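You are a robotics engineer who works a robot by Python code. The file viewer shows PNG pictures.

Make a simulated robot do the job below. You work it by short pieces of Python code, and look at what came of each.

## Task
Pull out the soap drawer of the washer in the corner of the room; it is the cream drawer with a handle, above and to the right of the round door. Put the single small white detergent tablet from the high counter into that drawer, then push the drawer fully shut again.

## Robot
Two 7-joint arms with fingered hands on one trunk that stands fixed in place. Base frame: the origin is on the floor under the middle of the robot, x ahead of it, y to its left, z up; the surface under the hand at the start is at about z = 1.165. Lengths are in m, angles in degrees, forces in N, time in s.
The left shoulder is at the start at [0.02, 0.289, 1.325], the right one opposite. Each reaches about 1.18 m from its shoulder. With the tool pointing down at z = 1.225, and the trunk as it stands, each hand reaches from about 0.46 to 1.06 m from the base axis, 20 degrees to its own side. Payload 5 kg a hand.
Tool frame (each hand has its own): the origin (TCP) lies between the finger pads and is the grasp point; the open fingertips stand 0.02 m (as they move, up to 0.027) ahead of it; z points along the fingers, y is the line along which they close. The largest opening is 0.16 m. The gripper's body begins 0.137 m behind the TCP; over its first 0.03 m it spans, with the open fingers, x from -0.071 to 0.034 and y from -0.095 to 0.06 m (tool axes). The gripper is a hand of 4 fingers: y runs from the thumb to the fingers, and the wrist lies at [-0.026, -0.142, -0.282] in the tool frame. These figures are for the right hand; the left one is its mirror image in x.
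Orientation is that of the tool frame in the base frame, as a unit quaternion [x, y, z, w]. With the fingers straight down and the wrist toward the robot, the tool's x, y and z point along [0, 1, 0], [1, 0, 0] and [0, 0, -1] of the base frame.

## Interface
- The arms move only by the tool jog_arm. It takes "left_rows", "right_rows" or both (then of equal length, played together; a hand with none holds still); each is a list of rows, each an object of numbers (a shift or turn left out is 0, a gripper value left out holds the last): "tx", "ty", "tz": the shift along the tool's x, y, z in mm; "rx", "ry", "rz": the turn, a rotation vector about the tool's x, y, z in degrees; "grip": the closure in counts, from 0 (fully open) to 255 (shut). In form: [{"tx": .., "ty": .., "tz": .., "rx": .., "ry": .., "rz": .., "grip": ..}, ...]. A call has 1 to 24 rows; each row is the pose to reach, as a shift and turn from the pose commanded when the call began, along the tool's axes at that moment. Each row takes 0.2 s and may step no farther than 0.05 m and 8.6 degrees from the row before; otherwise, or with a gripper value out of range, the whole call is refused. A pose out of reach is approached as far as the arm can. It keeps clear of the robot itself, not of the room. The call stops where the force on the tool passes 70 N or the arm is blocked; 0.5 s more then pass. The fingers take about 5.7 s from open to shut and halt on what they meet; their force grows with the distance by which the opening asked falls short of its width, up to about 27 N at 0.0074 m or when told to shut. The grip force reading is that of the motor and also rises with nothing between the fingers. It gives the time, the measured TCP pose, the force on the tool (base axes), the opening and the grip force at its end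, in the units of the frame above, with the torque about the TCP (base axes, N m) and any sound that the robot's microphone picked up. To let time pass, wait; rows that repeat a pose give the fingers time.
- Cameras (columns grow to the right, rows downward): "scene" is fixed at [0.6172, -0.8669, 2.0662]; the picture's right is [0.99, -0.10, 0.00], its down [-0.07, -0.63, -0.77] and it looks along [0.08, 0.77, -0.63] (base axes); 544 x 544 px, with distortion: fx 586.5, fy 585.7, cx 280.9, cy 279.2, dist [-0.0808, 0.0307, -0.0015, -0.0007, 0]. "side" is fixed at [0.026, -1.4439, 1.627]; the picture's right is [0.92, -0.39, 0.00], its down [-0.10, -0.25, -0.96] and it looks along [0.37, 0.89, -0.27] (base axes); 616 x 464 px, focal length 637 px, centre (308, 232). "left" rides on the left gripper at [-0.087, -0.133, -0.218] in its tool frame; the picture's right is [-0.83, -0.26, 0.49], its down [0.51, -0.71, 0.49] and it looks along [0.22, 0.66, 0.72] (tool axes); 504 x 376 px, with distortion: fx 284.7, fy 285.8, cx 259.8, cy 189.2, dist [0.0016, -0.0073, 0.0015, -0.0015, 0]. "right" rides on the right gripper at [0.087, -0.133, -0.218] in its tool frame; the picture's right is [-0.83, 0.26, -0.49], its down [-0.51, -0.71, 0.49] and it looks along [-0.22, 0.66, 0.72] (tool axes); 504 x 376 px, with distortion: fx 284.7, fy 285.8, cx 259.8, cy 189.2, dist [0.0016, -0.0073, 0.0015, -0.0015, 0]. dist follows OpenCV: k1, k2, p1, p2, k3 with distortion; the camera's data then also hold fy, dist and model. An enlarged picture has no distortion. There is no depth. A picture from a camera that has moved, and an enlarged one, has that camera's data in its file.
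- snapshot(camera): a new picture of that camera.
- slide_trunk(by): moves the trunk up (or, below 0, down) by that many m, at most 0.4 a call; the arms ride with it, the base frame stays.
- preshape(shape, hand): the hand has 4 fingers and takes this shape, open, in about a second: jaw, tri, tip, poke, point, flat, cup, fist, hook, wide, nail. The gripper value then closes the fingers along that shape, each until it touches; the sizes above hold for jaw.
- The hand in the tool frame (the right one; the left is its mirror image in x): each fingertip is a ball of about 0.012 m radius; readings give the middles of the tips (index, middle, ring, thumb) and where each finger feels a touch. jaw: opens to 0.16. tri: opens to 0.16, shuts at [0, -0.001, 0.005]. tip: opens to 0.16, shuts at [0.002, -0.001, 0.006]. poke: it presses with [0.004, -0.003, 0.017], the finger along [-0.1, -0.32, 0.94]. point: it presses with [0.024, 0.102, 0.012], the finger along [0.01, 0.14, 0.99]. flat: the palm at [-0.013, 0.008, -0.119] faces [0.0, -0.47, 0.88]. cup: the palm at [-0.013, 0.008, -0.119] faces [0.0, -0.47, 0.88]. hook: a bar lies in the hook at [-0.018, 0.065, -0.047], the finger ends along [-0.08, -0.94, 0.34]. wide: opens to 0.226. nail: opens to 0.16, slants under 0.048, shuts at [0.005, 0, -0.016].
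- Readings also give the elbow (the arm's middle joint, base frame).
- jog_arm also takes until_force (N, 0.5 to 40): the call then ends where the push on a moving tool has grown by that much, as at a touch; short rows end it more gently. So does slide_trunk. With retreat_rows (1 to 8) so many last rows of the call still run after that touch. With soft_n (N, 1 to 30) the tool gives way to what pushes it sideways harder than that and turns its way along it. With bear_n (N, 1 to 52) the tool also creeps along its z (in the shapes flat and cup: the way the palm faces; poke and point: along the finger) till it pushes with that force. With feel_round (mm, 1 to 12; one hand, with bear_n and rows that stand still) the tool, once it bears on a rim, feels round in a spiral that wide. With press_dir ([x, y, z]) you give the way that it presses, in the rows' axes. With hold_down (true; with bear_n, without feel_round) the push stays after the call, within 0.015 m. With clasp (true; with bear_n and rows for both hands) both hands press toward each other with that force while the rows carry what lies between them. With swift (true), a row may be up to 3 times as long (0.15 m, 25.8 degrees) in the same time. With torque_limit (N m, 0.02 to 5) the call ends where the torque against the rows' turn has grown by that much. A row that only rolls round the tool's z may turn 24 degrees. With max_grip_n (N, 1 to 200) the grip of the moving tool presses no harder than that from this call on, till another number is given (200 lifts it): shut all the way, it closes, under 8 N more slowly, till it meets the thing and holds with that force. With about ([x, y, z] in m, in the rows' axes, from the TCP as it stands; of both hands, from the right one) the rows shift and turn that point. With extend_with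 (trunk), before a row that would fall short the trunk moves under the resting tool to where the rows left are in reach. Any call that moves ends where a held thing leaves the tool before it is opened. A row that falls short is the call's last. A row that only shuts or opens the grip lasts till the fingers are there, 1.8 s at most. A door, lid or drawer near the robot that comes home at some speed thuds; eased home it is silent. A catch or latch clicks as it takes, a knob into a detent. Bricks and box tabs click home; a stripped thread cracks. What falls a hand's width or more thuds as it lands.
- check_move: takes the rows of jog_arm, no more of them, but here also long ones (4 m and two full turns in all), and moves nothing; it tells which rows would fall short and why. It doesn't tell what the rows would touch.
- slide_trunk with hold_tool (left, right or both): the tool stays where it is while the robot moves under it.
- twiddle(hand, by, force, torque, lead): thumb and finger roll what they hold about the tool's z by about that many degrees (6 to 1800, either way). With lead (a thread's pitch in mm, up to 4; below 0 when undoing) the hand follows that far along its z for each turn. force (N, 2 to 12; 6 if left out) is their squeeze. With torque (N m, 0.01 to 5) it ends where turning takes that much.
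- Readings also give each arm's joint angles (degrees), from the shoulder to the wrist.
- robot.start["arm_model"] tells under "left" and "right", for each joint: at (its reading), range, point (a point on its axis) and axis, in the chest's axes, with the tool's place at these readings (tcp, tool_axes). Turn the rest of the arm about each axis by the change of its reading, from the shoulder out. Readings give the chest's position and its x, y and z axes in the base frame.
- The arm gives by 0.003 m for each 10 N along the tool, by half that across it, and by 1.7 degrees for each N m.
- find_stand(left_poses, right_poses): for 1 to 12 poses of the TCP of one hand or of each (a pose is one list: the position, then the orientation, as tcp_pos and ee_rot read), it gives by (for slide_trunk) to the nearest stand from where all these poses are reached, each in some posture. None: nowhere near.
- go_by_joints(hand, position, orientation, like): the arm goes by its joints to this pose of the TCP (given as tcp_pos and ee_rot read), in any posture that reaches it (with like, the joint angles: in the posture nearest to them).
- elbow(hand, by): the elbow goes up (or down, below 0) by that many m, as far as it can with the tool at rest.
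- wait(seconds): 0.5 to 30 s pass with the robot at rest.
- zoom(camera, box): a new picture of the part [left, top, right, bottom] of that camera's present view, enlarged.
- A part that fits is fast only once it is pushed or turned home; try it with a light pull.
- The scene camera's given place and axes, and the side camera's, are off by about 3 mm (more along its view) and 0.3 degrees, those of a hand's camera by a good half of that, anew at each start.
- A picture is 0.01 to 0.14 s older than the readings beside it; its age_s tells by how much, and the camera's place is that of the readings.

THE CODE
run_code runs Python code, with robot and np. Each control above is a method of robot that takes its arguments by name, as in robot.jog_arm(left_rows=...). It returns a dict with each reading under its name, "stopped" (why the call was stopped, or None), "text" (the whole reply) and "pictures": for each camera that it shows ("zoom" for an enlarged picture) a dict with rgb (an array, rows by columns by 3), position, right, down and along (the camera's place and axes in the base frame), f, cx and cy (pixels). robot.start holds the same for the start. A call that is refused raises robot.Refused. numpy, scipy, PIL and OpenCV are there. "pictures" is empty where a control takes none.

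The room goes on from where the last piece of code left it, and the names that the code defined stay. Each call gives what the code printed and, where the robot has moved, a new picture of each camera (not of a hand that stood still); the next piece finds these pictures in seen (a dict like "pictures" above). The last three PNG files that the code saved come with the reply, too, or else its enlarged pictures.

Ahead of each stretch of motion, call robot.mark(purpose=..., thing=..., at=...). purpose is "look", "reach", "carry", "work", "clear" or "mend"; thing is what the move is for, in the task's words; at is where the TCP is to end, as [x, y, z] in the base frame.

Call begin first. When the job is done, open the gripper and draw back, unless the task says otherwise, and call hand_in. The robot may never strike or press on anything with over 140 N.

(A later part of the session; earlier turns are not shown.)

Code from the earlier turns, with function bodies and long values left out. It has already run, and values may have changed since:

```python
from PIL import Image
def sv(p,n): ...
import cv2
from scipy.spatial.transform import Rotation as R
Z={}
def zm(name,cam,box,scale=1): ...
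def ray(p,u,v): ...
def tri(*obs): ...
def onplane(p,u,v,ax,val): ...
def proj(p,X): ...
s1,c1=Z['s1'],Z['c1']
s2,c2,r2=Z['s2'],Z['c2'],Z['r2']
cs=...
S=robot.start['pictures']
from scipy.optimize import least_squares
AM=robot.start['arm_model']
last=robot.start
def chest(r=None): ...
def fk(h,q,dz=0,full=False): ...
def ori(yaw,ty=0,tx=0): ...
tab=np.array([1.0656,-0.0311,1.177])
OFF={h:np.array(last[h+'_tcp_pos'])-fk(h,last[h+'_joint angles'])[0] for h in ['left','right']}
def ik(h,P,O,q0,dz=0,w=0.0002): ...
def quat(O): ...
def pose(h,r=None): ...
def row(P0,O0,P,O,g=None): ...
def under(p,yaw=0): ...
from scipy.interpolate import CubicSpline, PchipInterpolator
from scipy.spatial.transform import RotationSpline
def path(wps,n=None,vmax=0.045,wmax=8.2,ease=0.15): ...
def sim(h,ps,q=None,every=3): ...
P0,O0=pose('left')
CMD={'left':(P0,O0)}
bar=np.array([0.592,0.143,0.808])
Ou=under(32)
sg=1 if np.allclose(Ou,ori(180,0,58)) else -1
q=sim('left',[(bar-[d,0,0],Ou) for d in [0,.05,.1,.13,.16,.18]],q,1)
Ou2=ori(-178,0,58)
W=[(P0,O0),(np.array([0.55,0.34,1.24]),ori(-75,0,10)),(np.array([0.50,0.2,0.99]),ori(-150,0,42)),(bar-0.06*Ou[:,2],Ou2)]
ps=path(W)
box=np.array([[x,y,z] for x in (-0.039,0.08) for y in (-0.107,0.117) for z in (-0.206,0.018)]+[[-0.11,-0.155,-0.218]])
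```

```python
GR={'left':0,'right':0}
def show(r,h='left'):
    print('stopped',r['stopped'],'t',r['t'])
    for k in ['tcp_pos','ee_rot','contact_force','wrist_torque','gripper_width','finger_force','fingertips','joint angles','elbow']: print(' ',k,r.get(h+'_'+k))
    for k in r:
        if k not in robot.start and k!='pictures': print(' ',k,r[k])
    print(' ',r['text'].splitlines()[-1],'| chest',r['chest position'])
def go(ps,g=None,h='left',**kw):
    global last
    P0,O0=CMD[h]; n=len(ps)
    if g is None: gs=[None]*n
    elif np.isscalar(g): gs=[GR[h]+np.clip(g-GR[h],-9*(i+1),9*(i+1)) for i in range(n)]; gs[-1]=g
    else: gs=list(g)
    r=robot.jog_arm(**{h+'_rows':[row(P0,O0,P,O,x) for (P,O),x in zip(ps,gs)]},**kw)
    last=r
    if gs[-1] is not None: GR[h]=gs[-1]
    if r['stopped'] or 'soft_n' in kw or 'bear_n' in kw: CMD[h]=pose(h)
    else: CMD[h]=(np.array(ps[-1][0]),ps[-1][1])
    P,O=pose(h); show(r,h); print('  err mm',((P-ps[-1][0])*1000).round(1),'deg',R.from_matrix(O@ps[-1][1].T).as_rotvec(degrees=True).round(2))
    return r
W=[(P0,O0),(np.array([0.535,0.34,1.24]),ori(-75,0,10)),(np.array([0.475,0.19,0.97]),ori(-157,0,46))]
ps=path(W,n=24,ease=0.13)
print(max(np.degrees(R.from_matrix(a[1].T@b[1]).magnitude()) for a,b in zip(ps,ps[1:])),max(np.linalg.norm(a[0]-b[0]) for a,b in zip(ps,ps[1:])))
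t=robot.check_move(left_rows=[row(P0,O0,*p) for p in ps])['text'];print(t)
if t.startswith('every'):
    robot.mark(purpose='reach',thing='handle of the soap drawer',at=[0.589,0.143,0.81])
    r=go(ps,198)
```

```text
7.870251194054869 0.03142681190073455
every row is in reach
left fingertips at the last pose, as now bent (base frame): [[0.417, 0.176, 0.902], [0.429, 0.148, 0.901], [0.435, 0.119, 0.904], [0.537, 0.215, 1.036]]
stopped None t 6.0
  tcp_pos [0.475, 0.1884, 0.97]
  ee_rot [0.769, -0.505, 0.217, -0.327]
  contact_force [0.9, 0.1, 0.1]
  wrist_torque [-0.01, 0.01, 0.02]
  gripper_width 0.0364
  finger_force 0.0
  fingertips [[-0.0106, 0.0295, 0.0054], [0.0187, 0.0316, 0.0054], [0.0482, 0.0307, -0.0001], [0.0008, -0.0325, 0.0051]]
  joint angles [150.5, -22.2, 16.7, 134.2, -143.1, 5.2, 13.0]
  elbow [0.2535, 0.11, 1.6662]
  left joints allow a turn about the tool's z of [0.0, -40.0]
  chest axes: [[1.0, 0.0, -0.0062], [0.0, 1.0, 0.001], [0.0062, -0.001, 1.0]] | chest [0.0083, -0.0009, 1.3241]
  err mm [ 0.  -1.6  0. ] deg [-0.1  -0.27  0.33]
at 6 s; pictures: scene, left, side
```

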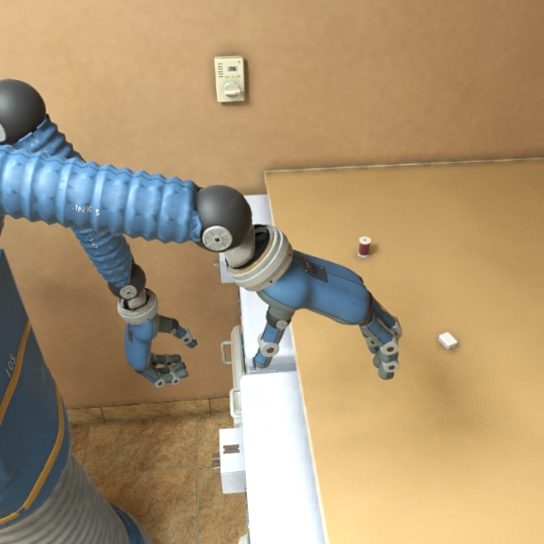

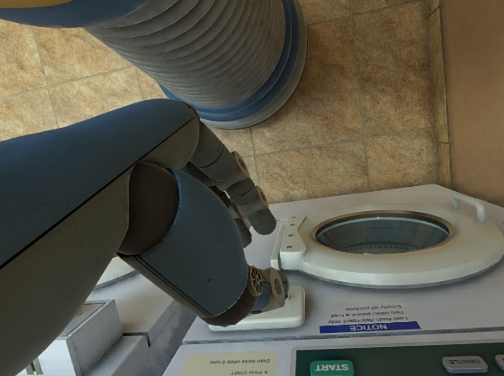

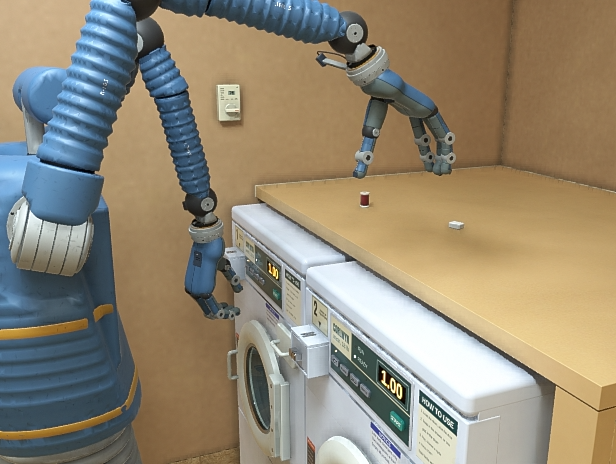

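```python
from PIL import ImageDraw
def tips(h='left'):
    P,O=pose(h); return P+np.array(last[h+'_fingertips'])@O.T
def ov(name,pts,rad=0.012,p=None,col='red'):
    p=p or Z[name]; im=Image.fromarray(np.asarray(p['rgb']).astype('uint8')); d=ImageDraw.Draw(im)
    for X,rr in zip(pts,np.broadcast_to(rad,len(pts))):
        u,v=proj(p,X)[0]; r=p['f']*rr/np.dot(X-p['position'],p['along'])
        d.ellipse([u-r,v-r,u+r,v+r],outline=col); d.point([u,v],fill=col); print(name,X.round(4),round(u,1),round(v,1),round(r,1))
    im.save(name+'.png')
zm('s6','side',[180,270,260,330]); ov('s6',tips())
zm('c6','scene',[130,310,210,390]); ov('c6',tips())
zm('l6','left',[200,260,330,357])
print(last['text'])
```

```text
s6 [0.4557 0.1915 0.9449] 331.1 273.0 32.8
s6 [0.4659 0.164  0.9435] 379.3 299.1 33.2
s6 [0.4745 0.1356 0.9481] 424.4 311.8 33.6
s6 [0.4993 0.1981 0.9899] 437.1 135.3 32.6
c6 [0.4557 0.1915 0.9449] 317.9 335.7 31.2
c6 [0.4659 0.164  0.9435] 343.2 389.5 31.6
c6 [0.4745 0.1356 0.9481] 362.9 436.3 32.1
c6 [0.4993 0.1981 0.9899] 421.1 232.9 31.6
t: 6.0
left_tcp_pos: [0.475, 0.1884, 0.97]
left_ee_rot: [0.769, -0.505, 0.217, -0.327]
left_contact_force: [0.9, 0.1, 0.1]
left_wrist_torque: [-0.01, 0.01, 0.02]
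left_gripper_width: 0.0364
left_finger_force: 0.0
left_shape: jaw
left_fingertips: [[-0.0106, 0.0295, 0.0054], [0.0187, 0.0316, 0.0054], [0.0482, 0.0307, -0.0001], [0.0008, -0.0325, 0.0051]]
left_joint angles: [150.5, -22.2, 16.7, 134.2, -143.1, 5.2, 13.0]
left_elbow: [0.2535, 0.11, 1.6662]
right_tcp_pos: [0.7457, -0.2404, 1.3876]
right_ee_rot: [0.707, 0.707, 0.0, -0.001]
right_contact_force: [0.0, -0.1, 0.2]
right_wrist_torque: [0.02, 0.03, -0.01]
right_gripper_width: 0.1595
right_finger_force: 0.2
right_shape: jaw
right_fingertips: [[0.0107, 0.0912, 0.0055], [-0.0191, 0.0919, 0.0061], [-0.0483, 0.0926, 0.0001], [-0.0003, -0.0932, 0.0034]]
right_joint angles: [162.7, -5.5, -3.2, 87.0, 9.2, -38.9, -4.6]
right_elbow: [0.184, -0.2468, 1.7426]
left joints allow a turn about the tool's z of: [0.0, -40.0]
trunk travel left (down, up): [-0.327, 0.363]
chest position: [0.0083, -0.0009, 1.3241]
chest axes: [[1.0, 0.0, -0.0062], [0.0, 1.0, 0.001], [0.0062, -0.001, 1.0]]
at 6 s; pictures: s6.png, c6.png, l6.png
```

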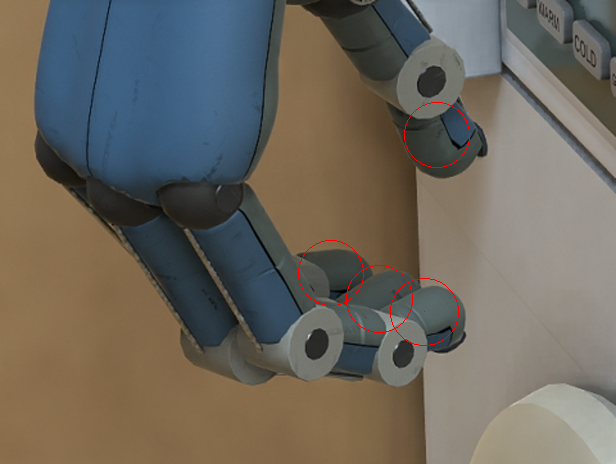

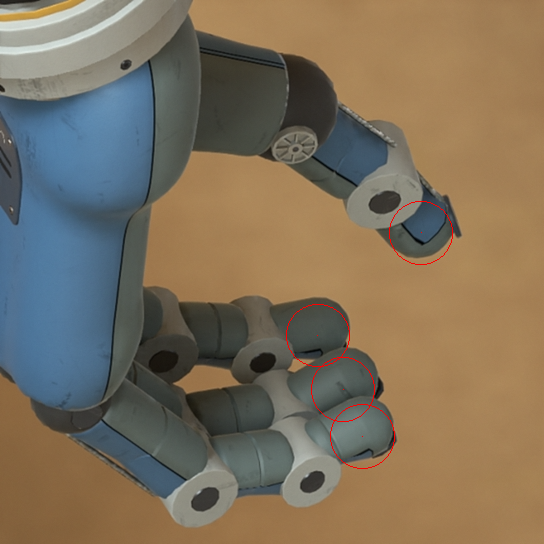

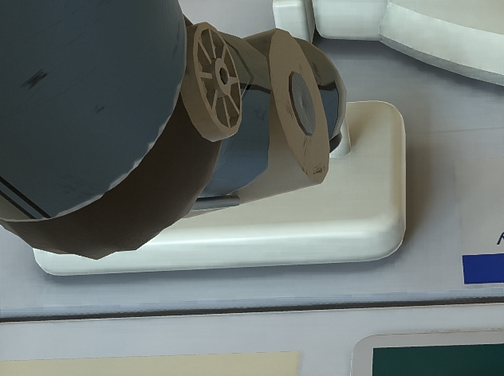

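```python
COR={'side':(8/Z['s6']['f'],9/Z['s6']['f']),'scene':(0,-7.5/Z['c6']['f'])}
def cor(p):
    p=dict(p)
    for c,pos in [('side',S['side']['position']),('scene',S['scene']['position'])]:
        if np.allclose(p['position'],pos,atol=1e-3):
            p['cx']=p['cx']+COR[c][0]*p['f']; p['cy']=p['cy']+COR[c][1]*p['f']
    return p
a,b=cor(s1),cor(c1)
print('far bend',tri((a,92,295),(b,197,158)))
print('near bend',tri((a,165,382),(b,203,302)))
print('coin far front top',tri((a,238,177),(b,119,388)))
print('drawer front top far',tri((a,140,143),(b,250,45)),tri((a,165,139),(b,275,42)))
l6=Z['l6']
print('leg root',tri((a,150,280),(l6,338,142)))
print('top far',tri((a,135,148),(b,247,50),(l6,396,222)))
print('top near',onplane(l6,38,262,2,0.855))
hb=[np.array([0.590,y,0.809]) for y in np.linspace(.11,.172,4)]+[np.array([x,y,0.809]) for x in (0.605,0.62) for y in (0.0965,0.186)]
ov('s1',hb,0.006,a); ov('c1',hb,0.006,b); ov('l6',hb,0.006)
T2={k:tri((cor(c2),*c),(cor(s2),*s),(r2,*r)) for k,(c,s,r) in cs.items()}; print(T2, sum(v[0] for v in T2.values())/4)
```

```text
far bend (array([0.5919, 0.1781, 0.813 ]), [0.0001, 0.0001])
near bend (array([0.5912, 0.0961, 0.8142]), [0.0003, 0.0003])
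coin far front top (array([ 0.5614, -0.0556,  0.9633]), [0.0002, 0.0002])
drawer front top far (array([0.6197, 0.1998, 0.8623]), [0.0003, 0.0003]) (array([0.6309, 0.2017, 0.8612]), [0.0, 0.0])
leg root (array([0.6163, 0.1842, 0.8112]), [0.0015, 0.0015])
top far (array([0.6195, 0.2056, 0.8565]), [0.0013, 0.0028, 0.0018])
top near [0.6306 0.0696 0.855 ]
s1 [0.59  0.11  0.809] 149.8 379.7 16.3
s1 [0.59   0.1307 0.809 ] 130.5 356.6 16.1
s1 [0.59   0.1513 0.809 ] 111.6 334.0 15.9
s1 [0.59  0.172 0.809] 93.1 311.8 15.8
s1 [0.605  0.0965 0.809 ] 200.9 387.8 16.3
s1 [0.605 0.186 0.809] 117.7 290.4 15.6
s1 [0.62   0.0965 0.809 ] 238.9 380.7 16.3
s1 [0.62  0.186 0.809] 154.4 283.8 15.6
c1 [0.59  0.11  0.809] 199.0 284.0 13.5
c1 [0.59   0.1307 0.809 ] 197.2 246.8 13.4
c1 [0.59   0.1513 0.809 ] 195.4 210.3 13.2
c1 [0.59  0.172 0.809] 193.6 174.6 13.1
c1 [0.605  0.0965 0.809 ] 234.2 305.9 13.6
c1 [0.605 0.186 0.809] 225.0 148.1 13.0
c1 [0.62   0.0965 0.809 ] 268.2 303.0 13.6
c1 [0.62  0.186 0.809] 257.5 145.5 13.0
l6 [0.59  0.11  0.809] 149.3 95.5 14.7
l6 [0.59   0.1307 0.809 ] 198.2 91.8 14.8
l6 [0.59   0.1513 0.809 ] 248.0 88.1 14.9
l6 [0.59  0.172 0.809] 298.6 84.3 15.0
l6 [0.605  0.0965 0.809 ] 124.0 131.5 14.5
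l6 [0.605 0.186 0.809] 338.8 116.6 15.0
l6 [0.62   0.0965 0.809 ] 130.2 164.8 14.4
l6 [0.62  0.186 0.809] 344.1 151.1 14.9
{'A': (array([ 1.0455, -0.0209,  1.1793]), [0.0004, 0.0007, 0.0006]), 'B': (array([ 1.0679, -0.0131,  1.1806]), [0.0009, 0.0017, 0.0009]), 'C': (array([ 1.0799, -0.0446,  1.1806]), [0.0007, 0.0005, 0.0005]), 'D': (array([ 1.0578, -0.0529,  1.1787]), [0.0007, 0.001, 0.0008])} [ 1.0628 -0.0329  1.1798]
at 6 s; pictures: s1.png, c1.png, l6.png
```

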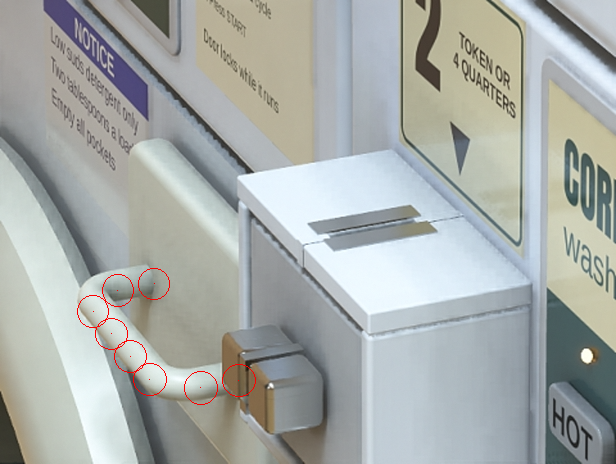

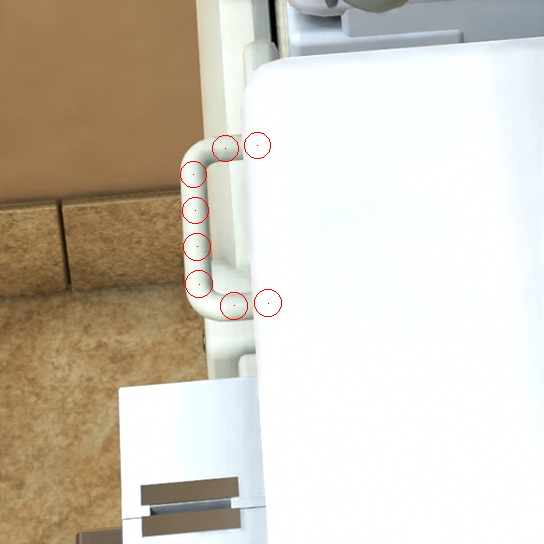

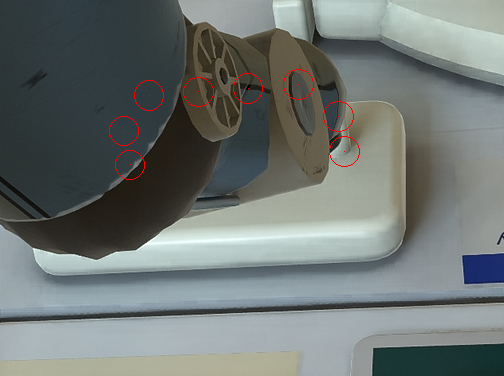

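```python
bar=np.array([0.589,0.148,0.812]); Ou=ori(-180,0,64)
pre=bar-Ou@np.array([0,-0.003,0.03])
ps=path([CMD['left'],(bar-Ou@np.array([0,0.012,0.08]),ori(-175,0,60)),(pre,Ou)],vmax=0.03,wmax=6,ease=0.25); print(len(ps))
Pc,Oc=CMD['left']
t=robot.check_move(left_rows=[row(Pc,Oc,*p) for p in ps]+[row(Pc,Oc,bar-[d,0,0],Ou) for d in [0,.05,.1,.13,.16,.18]])['text'];print(t)
if t.startswith('every'):
    r=go(ps,211)
    zm('s7','side',[255,320,335,380]); ov('s7',list(tips())+[bar],[.012]*4+[.006],cor(Z['s7']))
    zm('c7','scene',[180,360,260,440]); ov('c7',list(tips())+[bar],[.012]*4+[.006],cor(Z['c7']))
    zm('l7','left',[200,200,360,320]); ov('l7',list(tips())+[bar,bar+[0,.02,0],bar+[.028,.035,0]],[.012]*4+[.006]*3)
```

```text
9
every row is in reach
left fingertips at the last pose, as now bent (base frame): [[0.403, 0.157, 0.783], [0.402, 0.128, 0.783], [0.397, 0.099, 0.785], [0.429, 0.147, 0.84]]
stopped None t 8.2
  tcp_pos [0.5613, 0.1462, 0.8241]
  ee_rot [0.6, -0.598, 0.374, -0.377]
  contact_force [-0.7, -0.2, 0.5]
  wrist_torque [-0.02, -0.01, 0.02]
  gripper_width 0.0276
  finger_force 0.0
  fingertips [[-0.01, 0.0253, 0.006], [0.0188, 0.0267, 0.0059], [0.0477, 0.0268, 0.0003], [0.0006, -0.0281, 0.003]]
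  joint angles [113.5, -6.5, 21.7, 125.9, -147.7, -44.9, -19.1]
  elbow [0.438, 0.2259, 1.4728]
  left joints allow a turn about the tool's z of [120.0, -30.0]
  chest axes: [[1.0, 0.0001, -0.007], [0.0, 1.0, 0.0007], [0.007, -0.0007, 1.0]] | chest [0.008, -0.0013, 1.3237]
  err mm [ 0.6 -1.8  1.6] deg [ 0.12 -0.17  0.27]
s7 [0.5556 0.1562 0.7987] 59.8 253.9 32.0
s7 [0.5551 0.1274 0.7975] 83.7 289.6 32.4
s7 [0.5501 0.0985 0.7997] 96.8 319.8 32.9
s7 [0.5762 0.1456 0.8481] 119.0 135.0 32.3
s7 [0.589 0.148 0.812] 150.5 215.2 16.0
c7 [0.5556 0.1562 0.7987] 269.8 284.2 29.6
c7 [0.5551 0.1274 0.7975] 270.2 343.7 30.0
c7 [0.5501 0.0985 0.7997] 258.8 400.4 30.5
c7 [0.5762 0.1456 0.8481] 314.4 221.6 30.4
c7 [0.589 0.148 0.812] 351.3 272.6 14.9
l7 [0.5556 0.1562 0.7987] 197.5 78.9 38.0
l7 [0.5551 0.1274 0.7975] 122.0 118.2 37.0
l7 [0.5501 0.0985 0.7997] 40.4 153.3 36.7
l7 [0.5762 0.1456 0.8481] 211.8 245.3 43.3
l7 [0.589 0.148 0.812] 234.5 187.7 18.9
l7 [0.589 0.168 0.812] 288.5 158.8 19.2
l7 [0.617 0.183 0.812] 373.0 196.1 18.7
at 8 s; pictures: scene, left, side, s7.png, c7.png, l7.png
```

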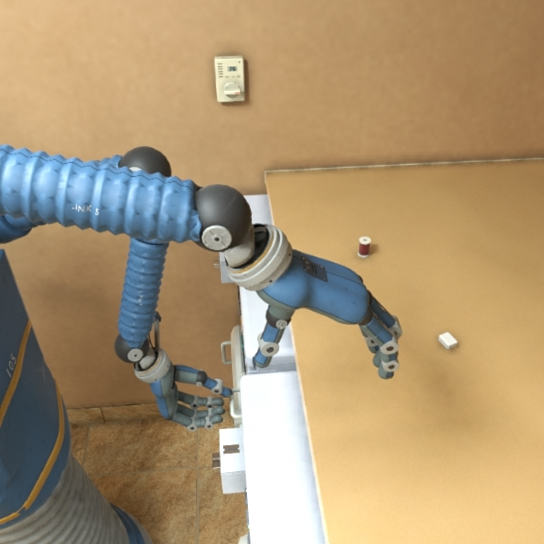

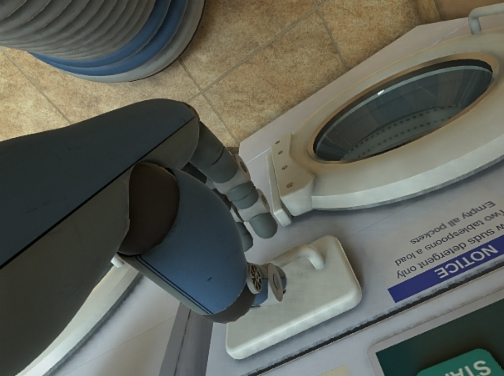

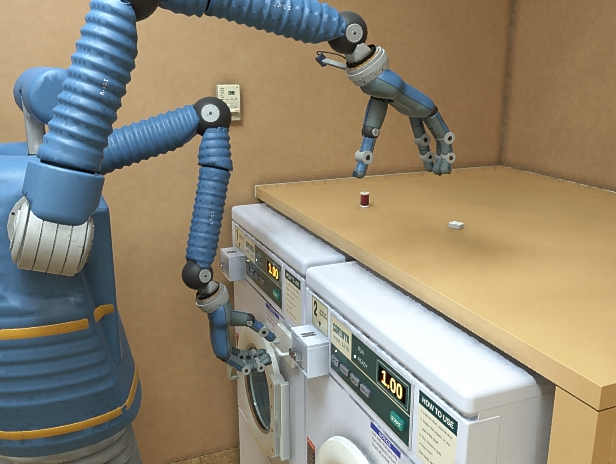

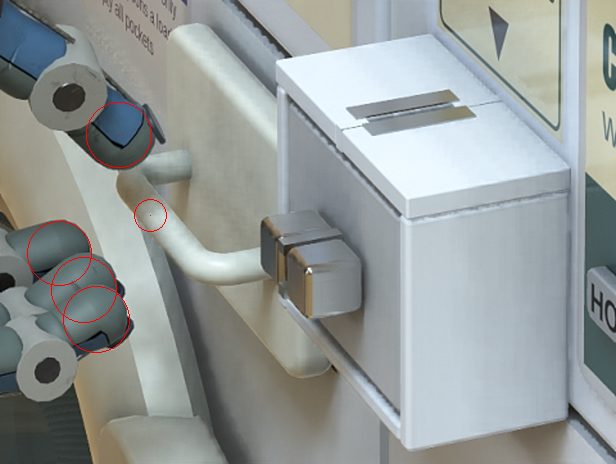

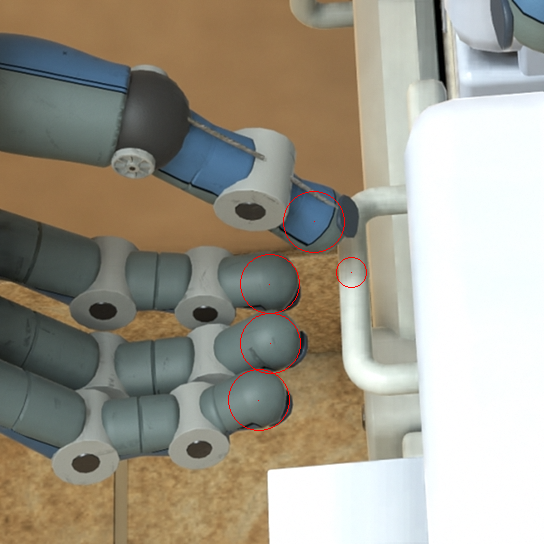

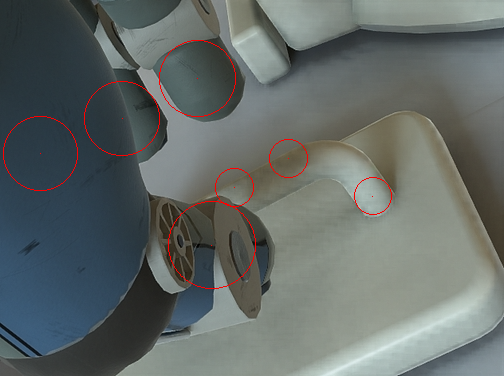

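```python
bar=np.array([0.590,0.148,0.8112])
pin=bar-Ou@np.array([0,-0.003,0.008]); pg=bar-Ou@np.array([0,-0.001,0.0045])
ps=path([CMD['left'],(pin,Ou)],n=4,ease=0.25)+[((pin+pg)/2,Ou),(pg,Ou),(pg,Ou),(pg,Ou),(pg,Ou)]
r=go(ps,[211,211,211,214,222,230,255,255,255])
print(r['text'])
zm('s7','side',[255,320,335,380]); zm('l7','left',[200,200,360,320])
```

```text
stopped None t 10.7
  tcp_pos [0.5863, 0.1479, 0.815]
  ee_rot [0.6, -0.599, 0.373, -0.376]
  contact_force [-0.1, 0.2, 2.9]
  wrist_torque [0.12, -0.03, -0.01]
  gripper_width 0.0128
  finger_force 26.6
  fingertips [[-0.0097, 0.0165, 0.0054], [0.0195, 0.0167, 0.0052], [0.0492, 0.0163, 0.0004], [-0.0001, -0.0162, 0.0038]]
  joint angles [112.9, -6.5, 20.4, 122.0, -147.2, -41.6, -20.8]
  elbow [0.4417, 0.2259, 1.469]
  left_mean force [0.12, -0.02, 3.14]
  left_touch [[-0.0103, 0.0068, 0.0043], [0.0193, 0.006, 0.0048], [0.0472, 0.0057, 0.0033], [-0.0005, -0.0055, 0.0049]]
  right_mean force [0.49, 0.17, -0.12]
  left joints allow a turn about the tool's z of [130.0, -40.0]
  chest axes: [[1.0, 0.0, -0.0068], [0.0, 1.0, 0.0007], [0.0068, -0.0007, 1.0]] | chest [0.0077, -0.0013, 1.3237]
  err mm [ 0.8 -0.1  2.7] deg [0.16 0.02 0.2 ]
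t: 10.7
left_tcp_pos: [0.5863, 0.1479, 0.815]
left_ee_rot: [0.6, -0.599, 0.373, -0.376]
left_contact_force: [-0.1, 0.2, 2.9]
left_mean force: [0.12, -0.02, 3.14]
left_wrist_torque: [0.12, -0.03, -0.01]
left_gripper_width: 0.0128
left_finger_force: 26.6
left_shape: jaw
left_fingertips: [[-0.0097, 0.0165, 0.0054], [0.0195, 0.0167, 0.0052], [0.0492, 0.0163, 0.0004], [-0.0001, -0.0162, 0.0038]]
left_touch: [[-0.0103, 0.0068, 0.0043], [0.0193, 0.006, 0.0048], [0.0472, 0.0057, 0.0033], [-0.0005, -0.0055, 0.0049]]
left_joint angles: [112.9, -6.5, 20.4, 122.0, -147.2, -41.6, -20.8]
left_elbow: [0.4417, 0.2259, 1.469]
right_tcp_pos: [0.7457, -0.2393, 1.3869]
right_ee_rot: [0.707, 0.707, -0.001, 0.0]
right_contact_force: [-0.2, -0.1, -0.2]
right_mean force: [0.49, 0.17, -0.12]
right_wrist_torque: [-0.01, 0.0, 0.03]
right_gripper_width: 0.1595
right_finger_force: 0.0
right_shape: jaw
right_fingertips: [[0.0107, 0.0912, 0.0055], [-0.0191, 0.0919, 0.0061], [-0.0483, 0.0926, 0.0001], [-0.0003, -0.0932, 0.0034]]
right_joint angles: [162.9, -5.5, -3.1, 87.1, 9.2, -38.9, -4.6]
right_elbow: [0.1858, -0.2483, 1.7394]
left joints allow a turn about the tool's z of: [130.0, -40.0]
trunk travel left (down, up): [-0.327, 0.363]
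chest position: [0.0077, -0.0013, 1.3237]
chest axes: [[1.0, 0.0, -0.0068], [0.0, 1.0, 0.0007], [0.0068, -0.0007, 1.0]]
at 11 s; pictures: scene, left, side, s7.png, l7.png
```

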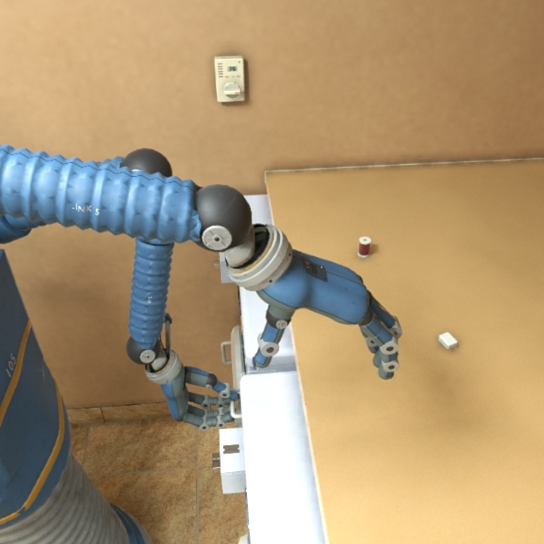

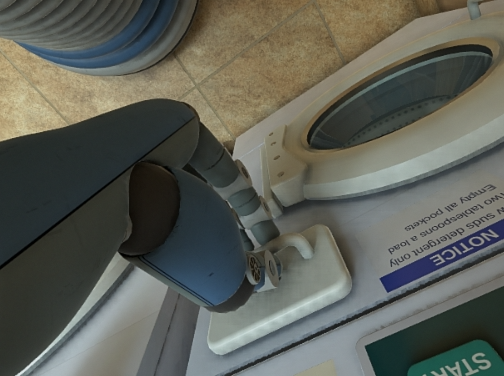

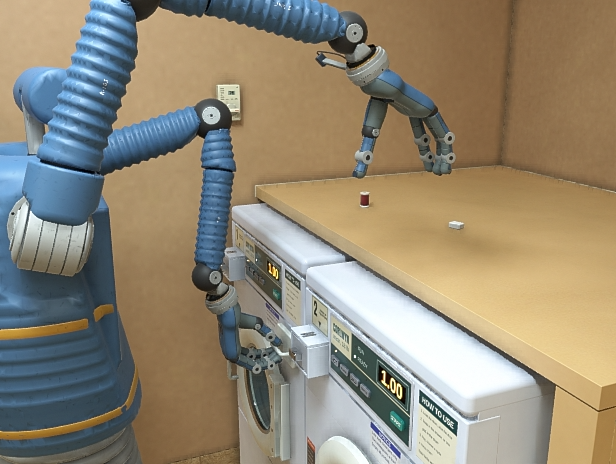

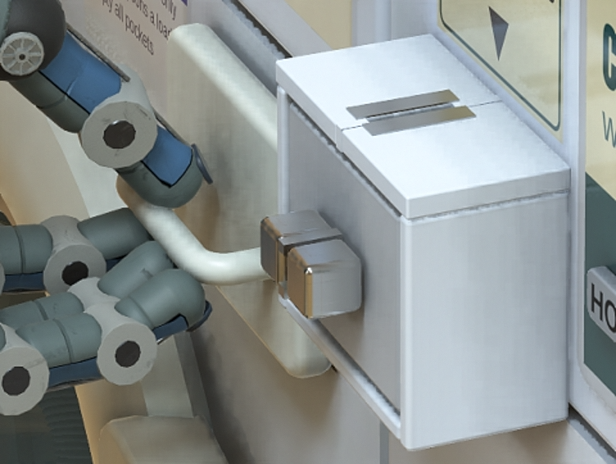

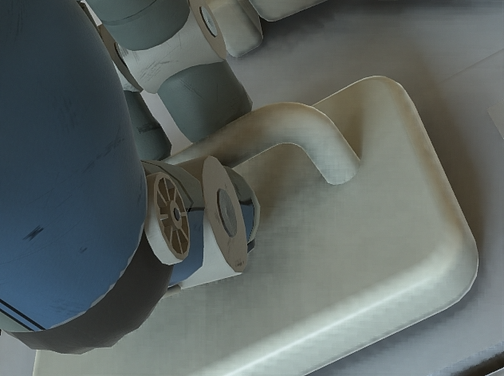

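```python
robot.mark(purpose='work',thing='soap drawer',at=[0.475,0.148,0.814])
ps=[(pg+[-d,0,0.0007],Ou) for d in np.linspace(0.005,0.11,22)]
r=go(ps,until_force=14)
zm('s7','side',[215,300,335,390]); zm('c7','scene',[170,350,270,450])
```

```text
stopped None t 15.6
  tcp_pos [0.4776, 0.1476, 0.8138]
  ee_rot [0.6, -0.599, 0.373, -0.376]
  contact_force [2.4, 1.0, 2.4]
  wrist_torque [0.05, -0.02, -0.02]
  gripper_width 0.0129
  finger_force 27.2
  fingertips [[-0.0097, 0.0165, 0.0054], [0.02, 0.0158, 0.0048], [0.0472, 0.0148, -0.0003], [-0.0001, -0.0162, 0.0038]]
  joint angles [108.8, -8.2, 23.9, 134.0, -149.9, -57.3, -13.0]
  elbow [0.4491, 0.212, 1.4364]
  left_touch [[-0.01, 0.0061, 0.0043], [0.0203, 0.0062, 0.0062], [0.0484, 0.0057, 0.004], [0.0006, -0.0048, 0.0051]]
  left joints allow a turn about the tool's z of [100.0, -10.0]
  chest axes: [[1.0, 0.0001, -0.0066], [-0.0001, 1.0, 0.0007], [0.0066, -0.0007, 1.0]] | chest [0.0075, -0.0012, 1.3236]
  err mm [ 2.1 -0.4  0.8] deg [0.16 0.02 0.2 ]
at 16 s; pictures: scene, left, side, s7.png, c7.png
```

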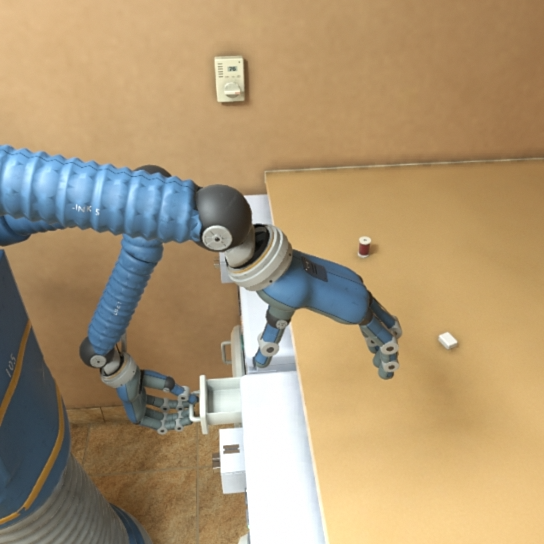

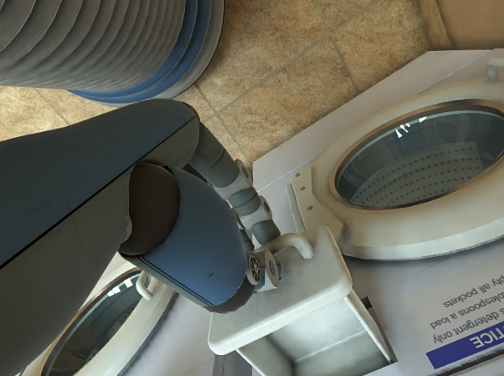

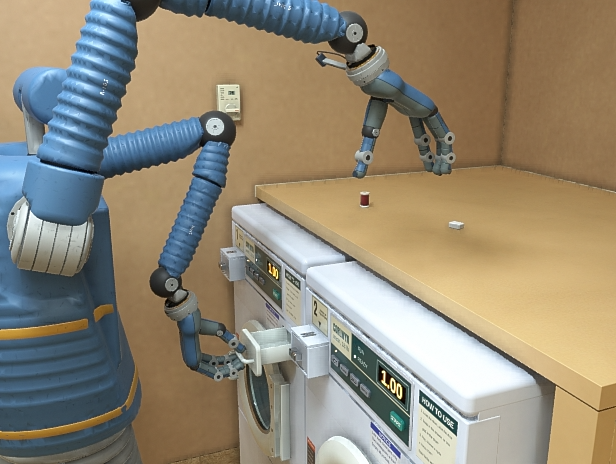

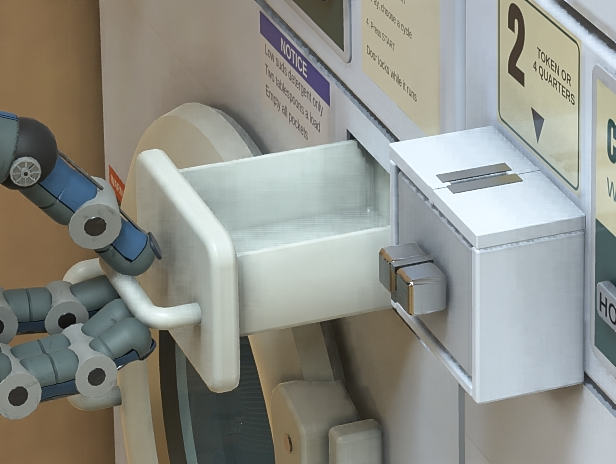

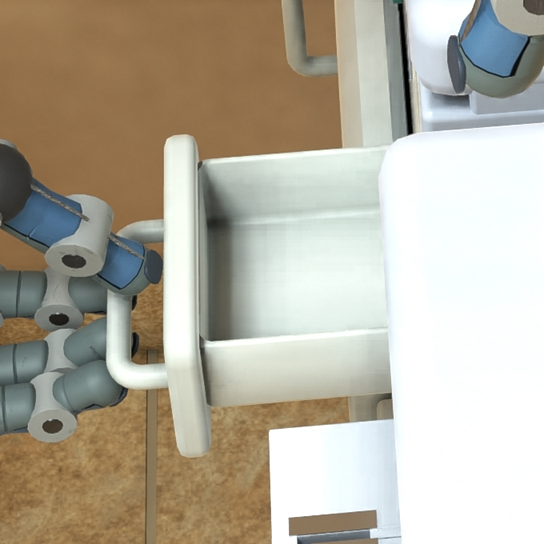

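```python
a,b=cor(Z['s7']),cor(Z['c7'])
print('far rim front',tri((a,181,169),(b,201,163)))
print('near rim front',tri((a,236,255),(b,204,343)))
print('far floor edge',onplane(b,300,217,1,0.184),onplane(a,300,224,1,0.184))
print('back corner',onplane(a,372,212,1,0.184),'face',onplane(a,352,140,1,0.186))
print('near bottom',tri((a,240,336),(b,208,406)))
zm('s8','side',[262,318,302,348]); zm('l8','left',[250,264,400,376])
```

```text
far rim front (array([0.527 , 0.1863, 0.8555]), [0.0022, 0.0022])
near rim front (array([0.5258, 0.0817, 0.8487]), [0.0003, 0.0003])
far floor edge [0.572 0.184 0.813] [0.5985 0.184  0.8084]
back corner [0.6428 0.184  0.8078] face [0.6317 0.186  0.8541]
near bottom (array([0.5249, 0.0784, 0.8032]), [0.0014, 0.0014])
at 16 s; pictures: s8.png, l8.png
```

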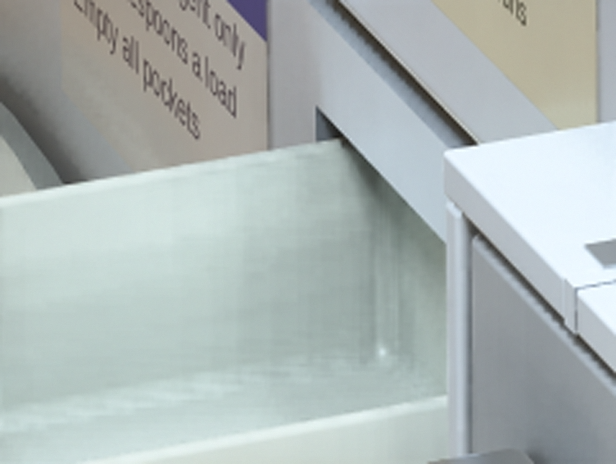

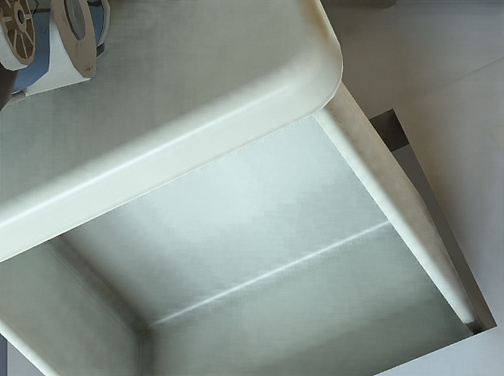

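```python
l8=Z['l8']; s8=cor(Z['s8'])
print('back floor line',onplane(l8,152,325,2,0.806),onplane(l8,388,223,2,0.806),'slot corner',tri((l8,497,325),(s8,317,106)))
Pc,Oc=CMD['left']
p1=Pc+Ou@np.array([0,0.001,-0.003])
W=[(p1,Ou),(p1-0.03*Ou[:,2],Ou),(np.array([0.445,0.165,0.94]),ori(-163,4,50)),(np.array([0.52,0.19,1.19]),ori(-105,20,16))]
ps=[(Pc,Ou),(Pc,Ou),(p1,Ou)]+path(W,vmax=0.035,wmax=7.5,ease=0.2); print(len(ps))
t=robot.check_move(left_rows=[row(Pc,Oc,*p) for p in ps])['text'];print(t)
tab=np.array([1.063,-0.033,1.179])
W2=[W[-1],(np.array([0.76,0.09,1.30]),ori(-76,38,3)),(tab+[-0.015,-0.005,0.045],ori(-70,49,0))]
ps2=path(W2,n=20)
print(robot.check_move(left_rows=[row(Pc,Oc,*p) for p in ps[4::2]+ps2[1::2]+[(tab,ori(-70,49,0))]])['text'])
sim('left',ps+ps2)
for i,(P,O) in enumerate(ps+ps2):
    B=P+box@O.T; j=B[:,0].argmax(); 
    if i%2==0: print(i,B[j].round(3),'minx',B[:,0].min().round(3),'minz',B[:,2].min().round(3))
```

```text
back floor line [0.6446 0.0902 0.806 ] [0.6451 0.1832 0.806 ] slot corner (array([0.6349, 0.2024, 0.8546]), [0.0005, 0.0005])
19
every row is in reach
left fingertips at the last pose, as now bent (base frame): [[0.509, 0.178, 1.179], [0.536, 0.168, 1.189], [0.559, 0.159, 1.203], [0.525, 0.204, 1.193]]
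every row is in reach
left fingertips at the last pose, as now bent (base frame): [[1.066, -0.05, 1.171], [1.084, -0.044, 1.194], [1.098, -0.038, 1.218], [1.06, -0.018, 1.18]]
0 [0.476 0.148 0.813] [ 109.   -7.   24.  134. -150.  -57.  -14.] 0.0 0.0 elb [0.45 0.22 1.44] wr [0.28 0.12 1.07]
3 [0.467 0.148 0.815] [ 109.   -8.   24.  135. -150.  -58.  -13.] 0.0 0.0 elb [0.45 0.21 1.44] wr [0.27 0.12 1.07]
6 [0.445 0.155 0.876] [ 118.   -1.   32.  141. -138.  -53.  -20.] 0.0 0.0 elb [0.43 0.26 1.51] wr [0.27 0.12 1.15]
9 [0.446 0.169 0.973] [136.  13.  37. 139. -96. -35. -48.] 0.0 0.0 elb [0.35 0.37 1.62] wr [0.35 0.13 1.28]
12 [0.465 0.179 1.065] [141.  32.  43. 134. -68. -42. -64.] 0.0 0.0 elb [0.28 0.5  1.61] wr [0.4  0.18 1.38]
15 [0.5   0.187 1.151] [145.  44.  47. 127. -56. -47. -62.] 0.0 0.0 elb [0.23 0.58 1.59] wr [0.44 0.24 1.47]
18 [0.52 0.19 1.19] [146.  47.  48. 123. -51. -49. -59.] 0.0 0.0 elb [0.22 0.59 1.58] wr [0.46 0.27 1.5 ]
21 [0.561 0.173 1.222] [146.  44.  49. 118. -52. -47. -56.] 0.0 0.0 elb [0.23 0.58 1.59] wr [0.48 0.26 1.52]
24 [0.649 0.137 1.274] [146.  38.  50. 110. -56. -39. -44.] 0.0 0.0 elb [0.24 0.54 1.62] wr [0.51 0.23 1.56]
27 [0.746 0.096 1.3  ] [145.  27.  46. 101. -63. -28. -31.] 0.0 0.0 elb [0.27 0.47 1.65] wr [0.56 0.19 1.56]
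30 [0.845 0.053 1.295] [138.  16.  43.  88. -66. -22. -24.] 0.0 0.0 elb [0.33 0.39 1.63] wr [0.64 0.13 1.53]
33 [0.942 0.01  1.274] [126.   9.  47.  69. -68. -24. -28.] 0.0 0.0 elb [0.39 0.33 1.57] wr [0.72 0.08 1.5 ]
36 [ 1.029 -0.029  1.235] [112.  -1.  54.  44. -67. -27. -41.] 0.0 0.0 elb [0.44 0.25 1.47] wr [0.79 0.04 1.45]
38 [ 1.048 -0.038  1.224] [108.  -4.  56.  36. -65. -28. -46.] 0.0 0.0 elb [0.45 0.23 1.44] wr [0.81 0.03 1.44]
0 [0.539 0.187 0.901] minx 0.239 minz 0.7
2 [0.535 0.187 0.902] minx 0.236 minz 0.7
4 [0.515 0.187 0.909] minx 0.216 minz 0.707
6 [0.522 0.082 0.96 ] minx 0.206 minz 0.766
8 [0.544 0.111 1.015] minx 0.209 minz 0.839
10 [0.565 0.148 1.07 ] minx 0.228 minz 0.909
12 [0.585 0.187 1.126] minx 0.262 minz 0.977
14 [0.603 0.225 1.178] minx 0.306 minz 1.045
16 [0.619 0.256 1.217] minx 0.355 minz 1.107
18 [0.624 0.266 1.23 ] minx 0.375 minz 1.129
20 [0.639 0.263 1.245] minx 0.383 minz 1.144
22 [0.678 0.254 1.284] minx 0.406 minz 1.183
24 [0.733 0.021 1.281] minx 0.436 minz 1.22
26 [0.808 0.006 1.316] minx 0.475 minz 1.247
28 [ 0.881 -0.013  1.331] minx 0.525 minz 1.257
30 [ 0.949 -0.037  1.333] minx 0.582 minz 1.254
32 [ 1.014 -0.065  1.325] minx 0.643 minz 1.242
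34 [ 1.077 -0.093  1.307] minx 0.702 minz 1.221
36 [ 1.131 -0.117  1.283] minx 0.755 minz 1.194
38 [ 1.15  -0.125  1.273] minx 0.773 minz 1.183
at 16 s; pictures: scene, side
```

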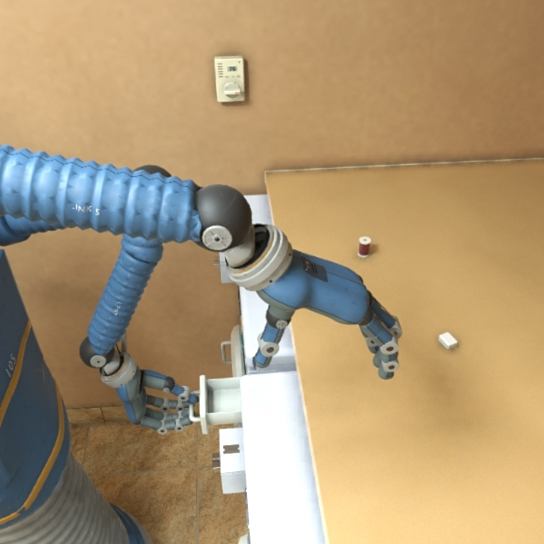

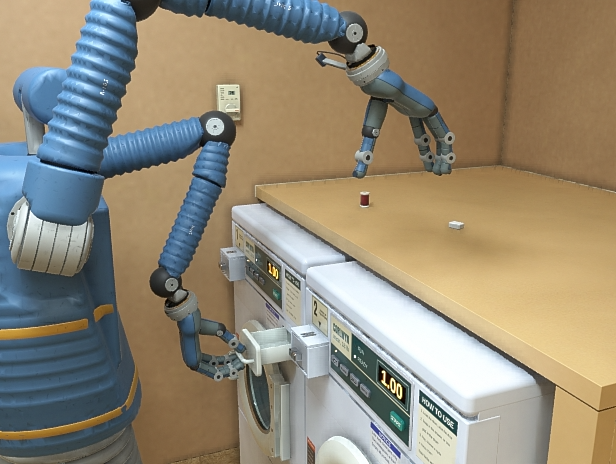

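```python
robot.mark(purpose='clear',thing='handle of the soap drawer',at=[0.52,0.19,1.19])
ps=ps[1:]
gs=[226,218,213]+[max(0,213-9*(i+1)) for i in range(len(ps)-3)]
r=go(ps,gs)
if not r['stopped']:
    robot.mark(purpose='reach',thing='detergent tablet',at=tab.tolist())
    last=robot.preshape(shape='tip',hand='left'); GR['left']=0; show(last)
    zm('s9','side',[160,130,320,250]); zm('c9','scene',[110,210,250,350])
```

```text
stopped None t 21.4
  tcp_pos [0.5216, 0.188, 1.1919]
  ee_rot [0.964, -0.151, 0.189, -0.113]
  contact_force [-0.4, 0.7, 0.3]
  wrist_torque [0.05, -0.01, -0.04]
  gripper_width 0.1113
  finger_force 0.1
  fingertips [[-0.0115, 0.0676, 0.0078], [0.02, 0.0682, 0.0066], [0.0494, 0.0675, 0.0002], [0.0004, -0.0685, 0.0052]]
  joint angles [156.6, 37.4, 33.6, 123.3, -36.3, -39.3, -71.7]
  elbow [0.1906, 0.546, 1.648]
  left joints allow a turn about the tool's z of [160.0, -30.0]
  chest axes: [[1.0, 0.0, -0.0063], [0.0, 1.0, -0.0008], [0.0063, 0.0008, 1.0]] | chest [0.0088, 0.0006, 1.3235]
  err mm [ 1.6 -2.   1.9] deg [-0.07 -0.06  0.02]
stopped None t 22.3
  tcp_pos [0.5214, 0.1881, 1.1921]
  ee_rot [0.964, -0.151, 0.191, -0.112]
  contact_force [-1.2, -0.4, 0.9]
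  wrist_torque [-0.01, -0.01, 0.02]
  gripper_width 0.1446
  finger_force 0.1
  fingertips [[-0.0013, 0.0913, 0.0037], [0.0162, -0.0044, -0.0715], [0.0452, -0.0108, -0.078], [-0.0006, -0.0931, 0.003]]
  joint angles [156.6, 37.5, 33.5, 123.4, -36.3, -39.1, -71.7]
  elbow [0.1906, 0.546, 1.648]
  chest axes: [[1.0, 0.0, -0.0063], [0.0, 1.0, -0.0009], [0.0063, 0.0009, 1.0]] | chest [0.0087, 0.0007, 1.3236]
at 23 s; pictures: scene, left, side, s9.png, c9.png
```

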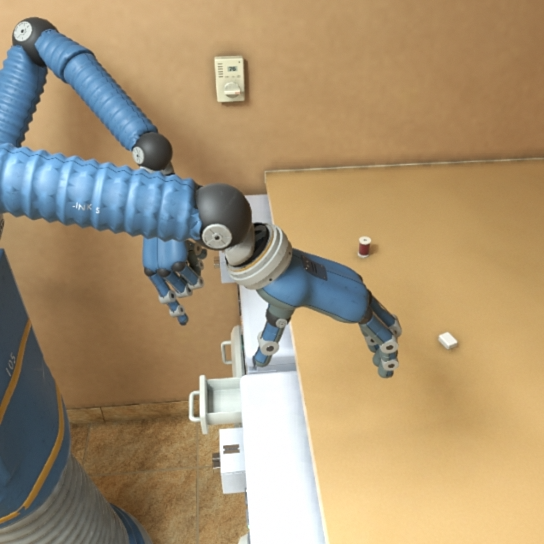

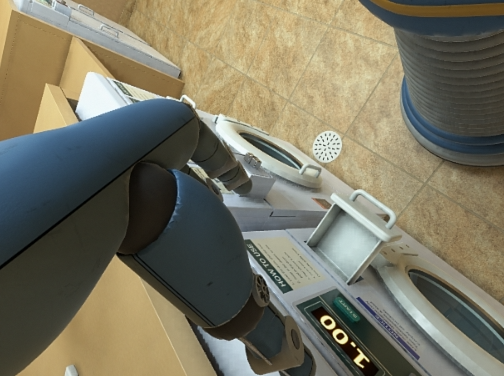

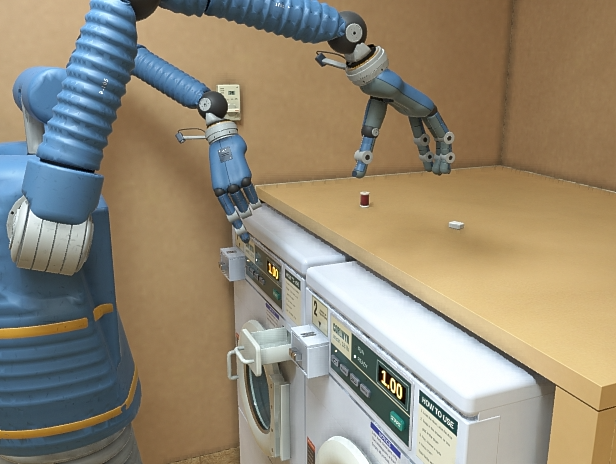

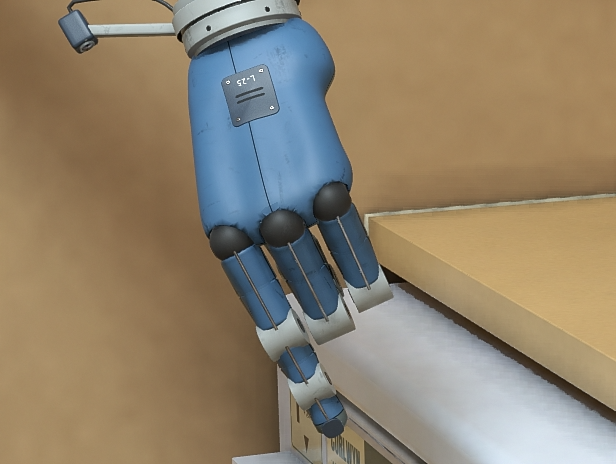

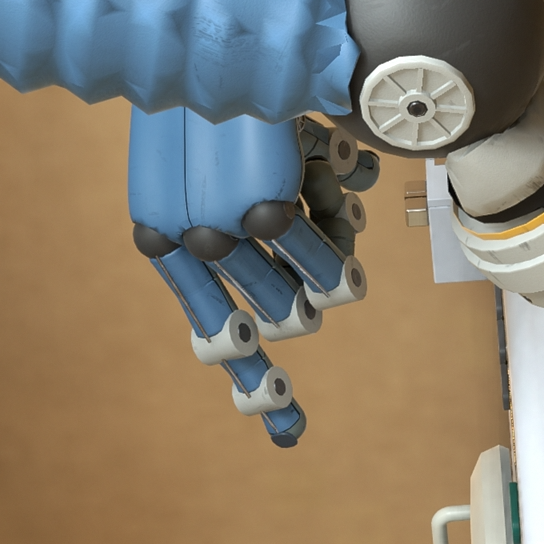

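```python
zm('l10','left',[290,180,423,290])
Pc,Oc=CMD['left']; Ot=ori(-69.5,49,0)
W2=[(Pc,Oc),(np.array([0.76,0.09,1.29]),ori(-76,38,3)),(tab+[-0.008,-0.003,0.035],Ot)]
ps2=path(W2,n=20,ease=0.2)
t=robot.check_move(left_rows=[row(Pc,Oc,*p) for p in ps2+[(tab,Ot),(tab-[0,0,.005],Ot)]])['text'];print(t)
if t.startswith('every'):
    r=go(ps2,172)
    zm('s2b','side',[420,190,490,243]); ov('s2b',tips()[[0,3]],.012,cor(Z['s2b']))
    zm('c2b','scene',[408,292,488,372]); ov('c2b',tips()[[0,3]],.012,cor(Z['c2b']))
    zm('l2b','left',[200,190,360,310]); ov('l2b',list(tips()[[0,3]])+[v[0] for v in T2.values()],[.012]*2+[.001]*4)
```

```text
every row is in reach
left fingertips at the last pose, as now bent (base frame): [[1.097, -0.119, 1.174], [1.019, -0.045, 1.236], [1.025, -0.037, 1.268], [1.033, 0.054, 1.175]]
stopped None t 29.9
  tcp_pos [1.0577, -0.0384, 1.2162]
  ee_rot [0.896, 0.163, 0.407, -0.075]
  contact_force [0.2, -0.8, 0.0]
  wrist_torque [0.01, -0.04, -0.02]
  gripper_width 0.0535
  finger_force 0.1
  fingertips [[-0.0002, 0.038, 0.0061], [0.0158, -0.0062, -0.0736], [0.0448, -0.0111, -0.0867], [-0.0003, -0.0403, 0.0049]]
  joint angles [112.5, -9.2, 33.1, 35.6, -33.2, -21.9, -55.9]
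  elbow [0.436, 0.2021, 1.4675]
  left joints allow a turn about the tool's z of [0.0, -20.0]
  chest axes: [[1.0, 0.0, -0.0089], [0.0, 1.0, 0.0013], [0.0089, -0.0013, 1.0]] | chest [0.0125, -0.0025, 1.3239]
  err mm [ 2.7 -2.4  2.2] deg [0.05 0.15 0.17]
s2b [ 1.0753 -0.0724  1.212 ] 436.9 216.1 38.9
s2b [1.0467 0.0005 1.2128] 222.6 170.9 37.7
c2b [ 1.0753 -0.0724  1.212 ] 374.9 329.1 39.2
c2b [1.0467 0.0005 1.2128] 210.3 171.0 37.5
l2b [ 1.0753 -0.0724  1.212 ] 163.3 97.1 36.7
l2b [1.0467 0.0005 1.2128] 231.7 323.0 44.7
l2b [ 1.0455 -0.0209  1.1793] 327.0 224.2 3.5
l2b [ 1.0679 -0.0131  1.1806] 300.3 264.2 3.3
l2b [ 1.0799 -0.0446  1.1806] 265.2 172.1 3.0
l2b [ 1.0578 -0.0529  1.1787] 288.8 128.6 3.2
at 30 s; pictures: scene, left, side, s2b.png, c2b.png, l2b.png
```

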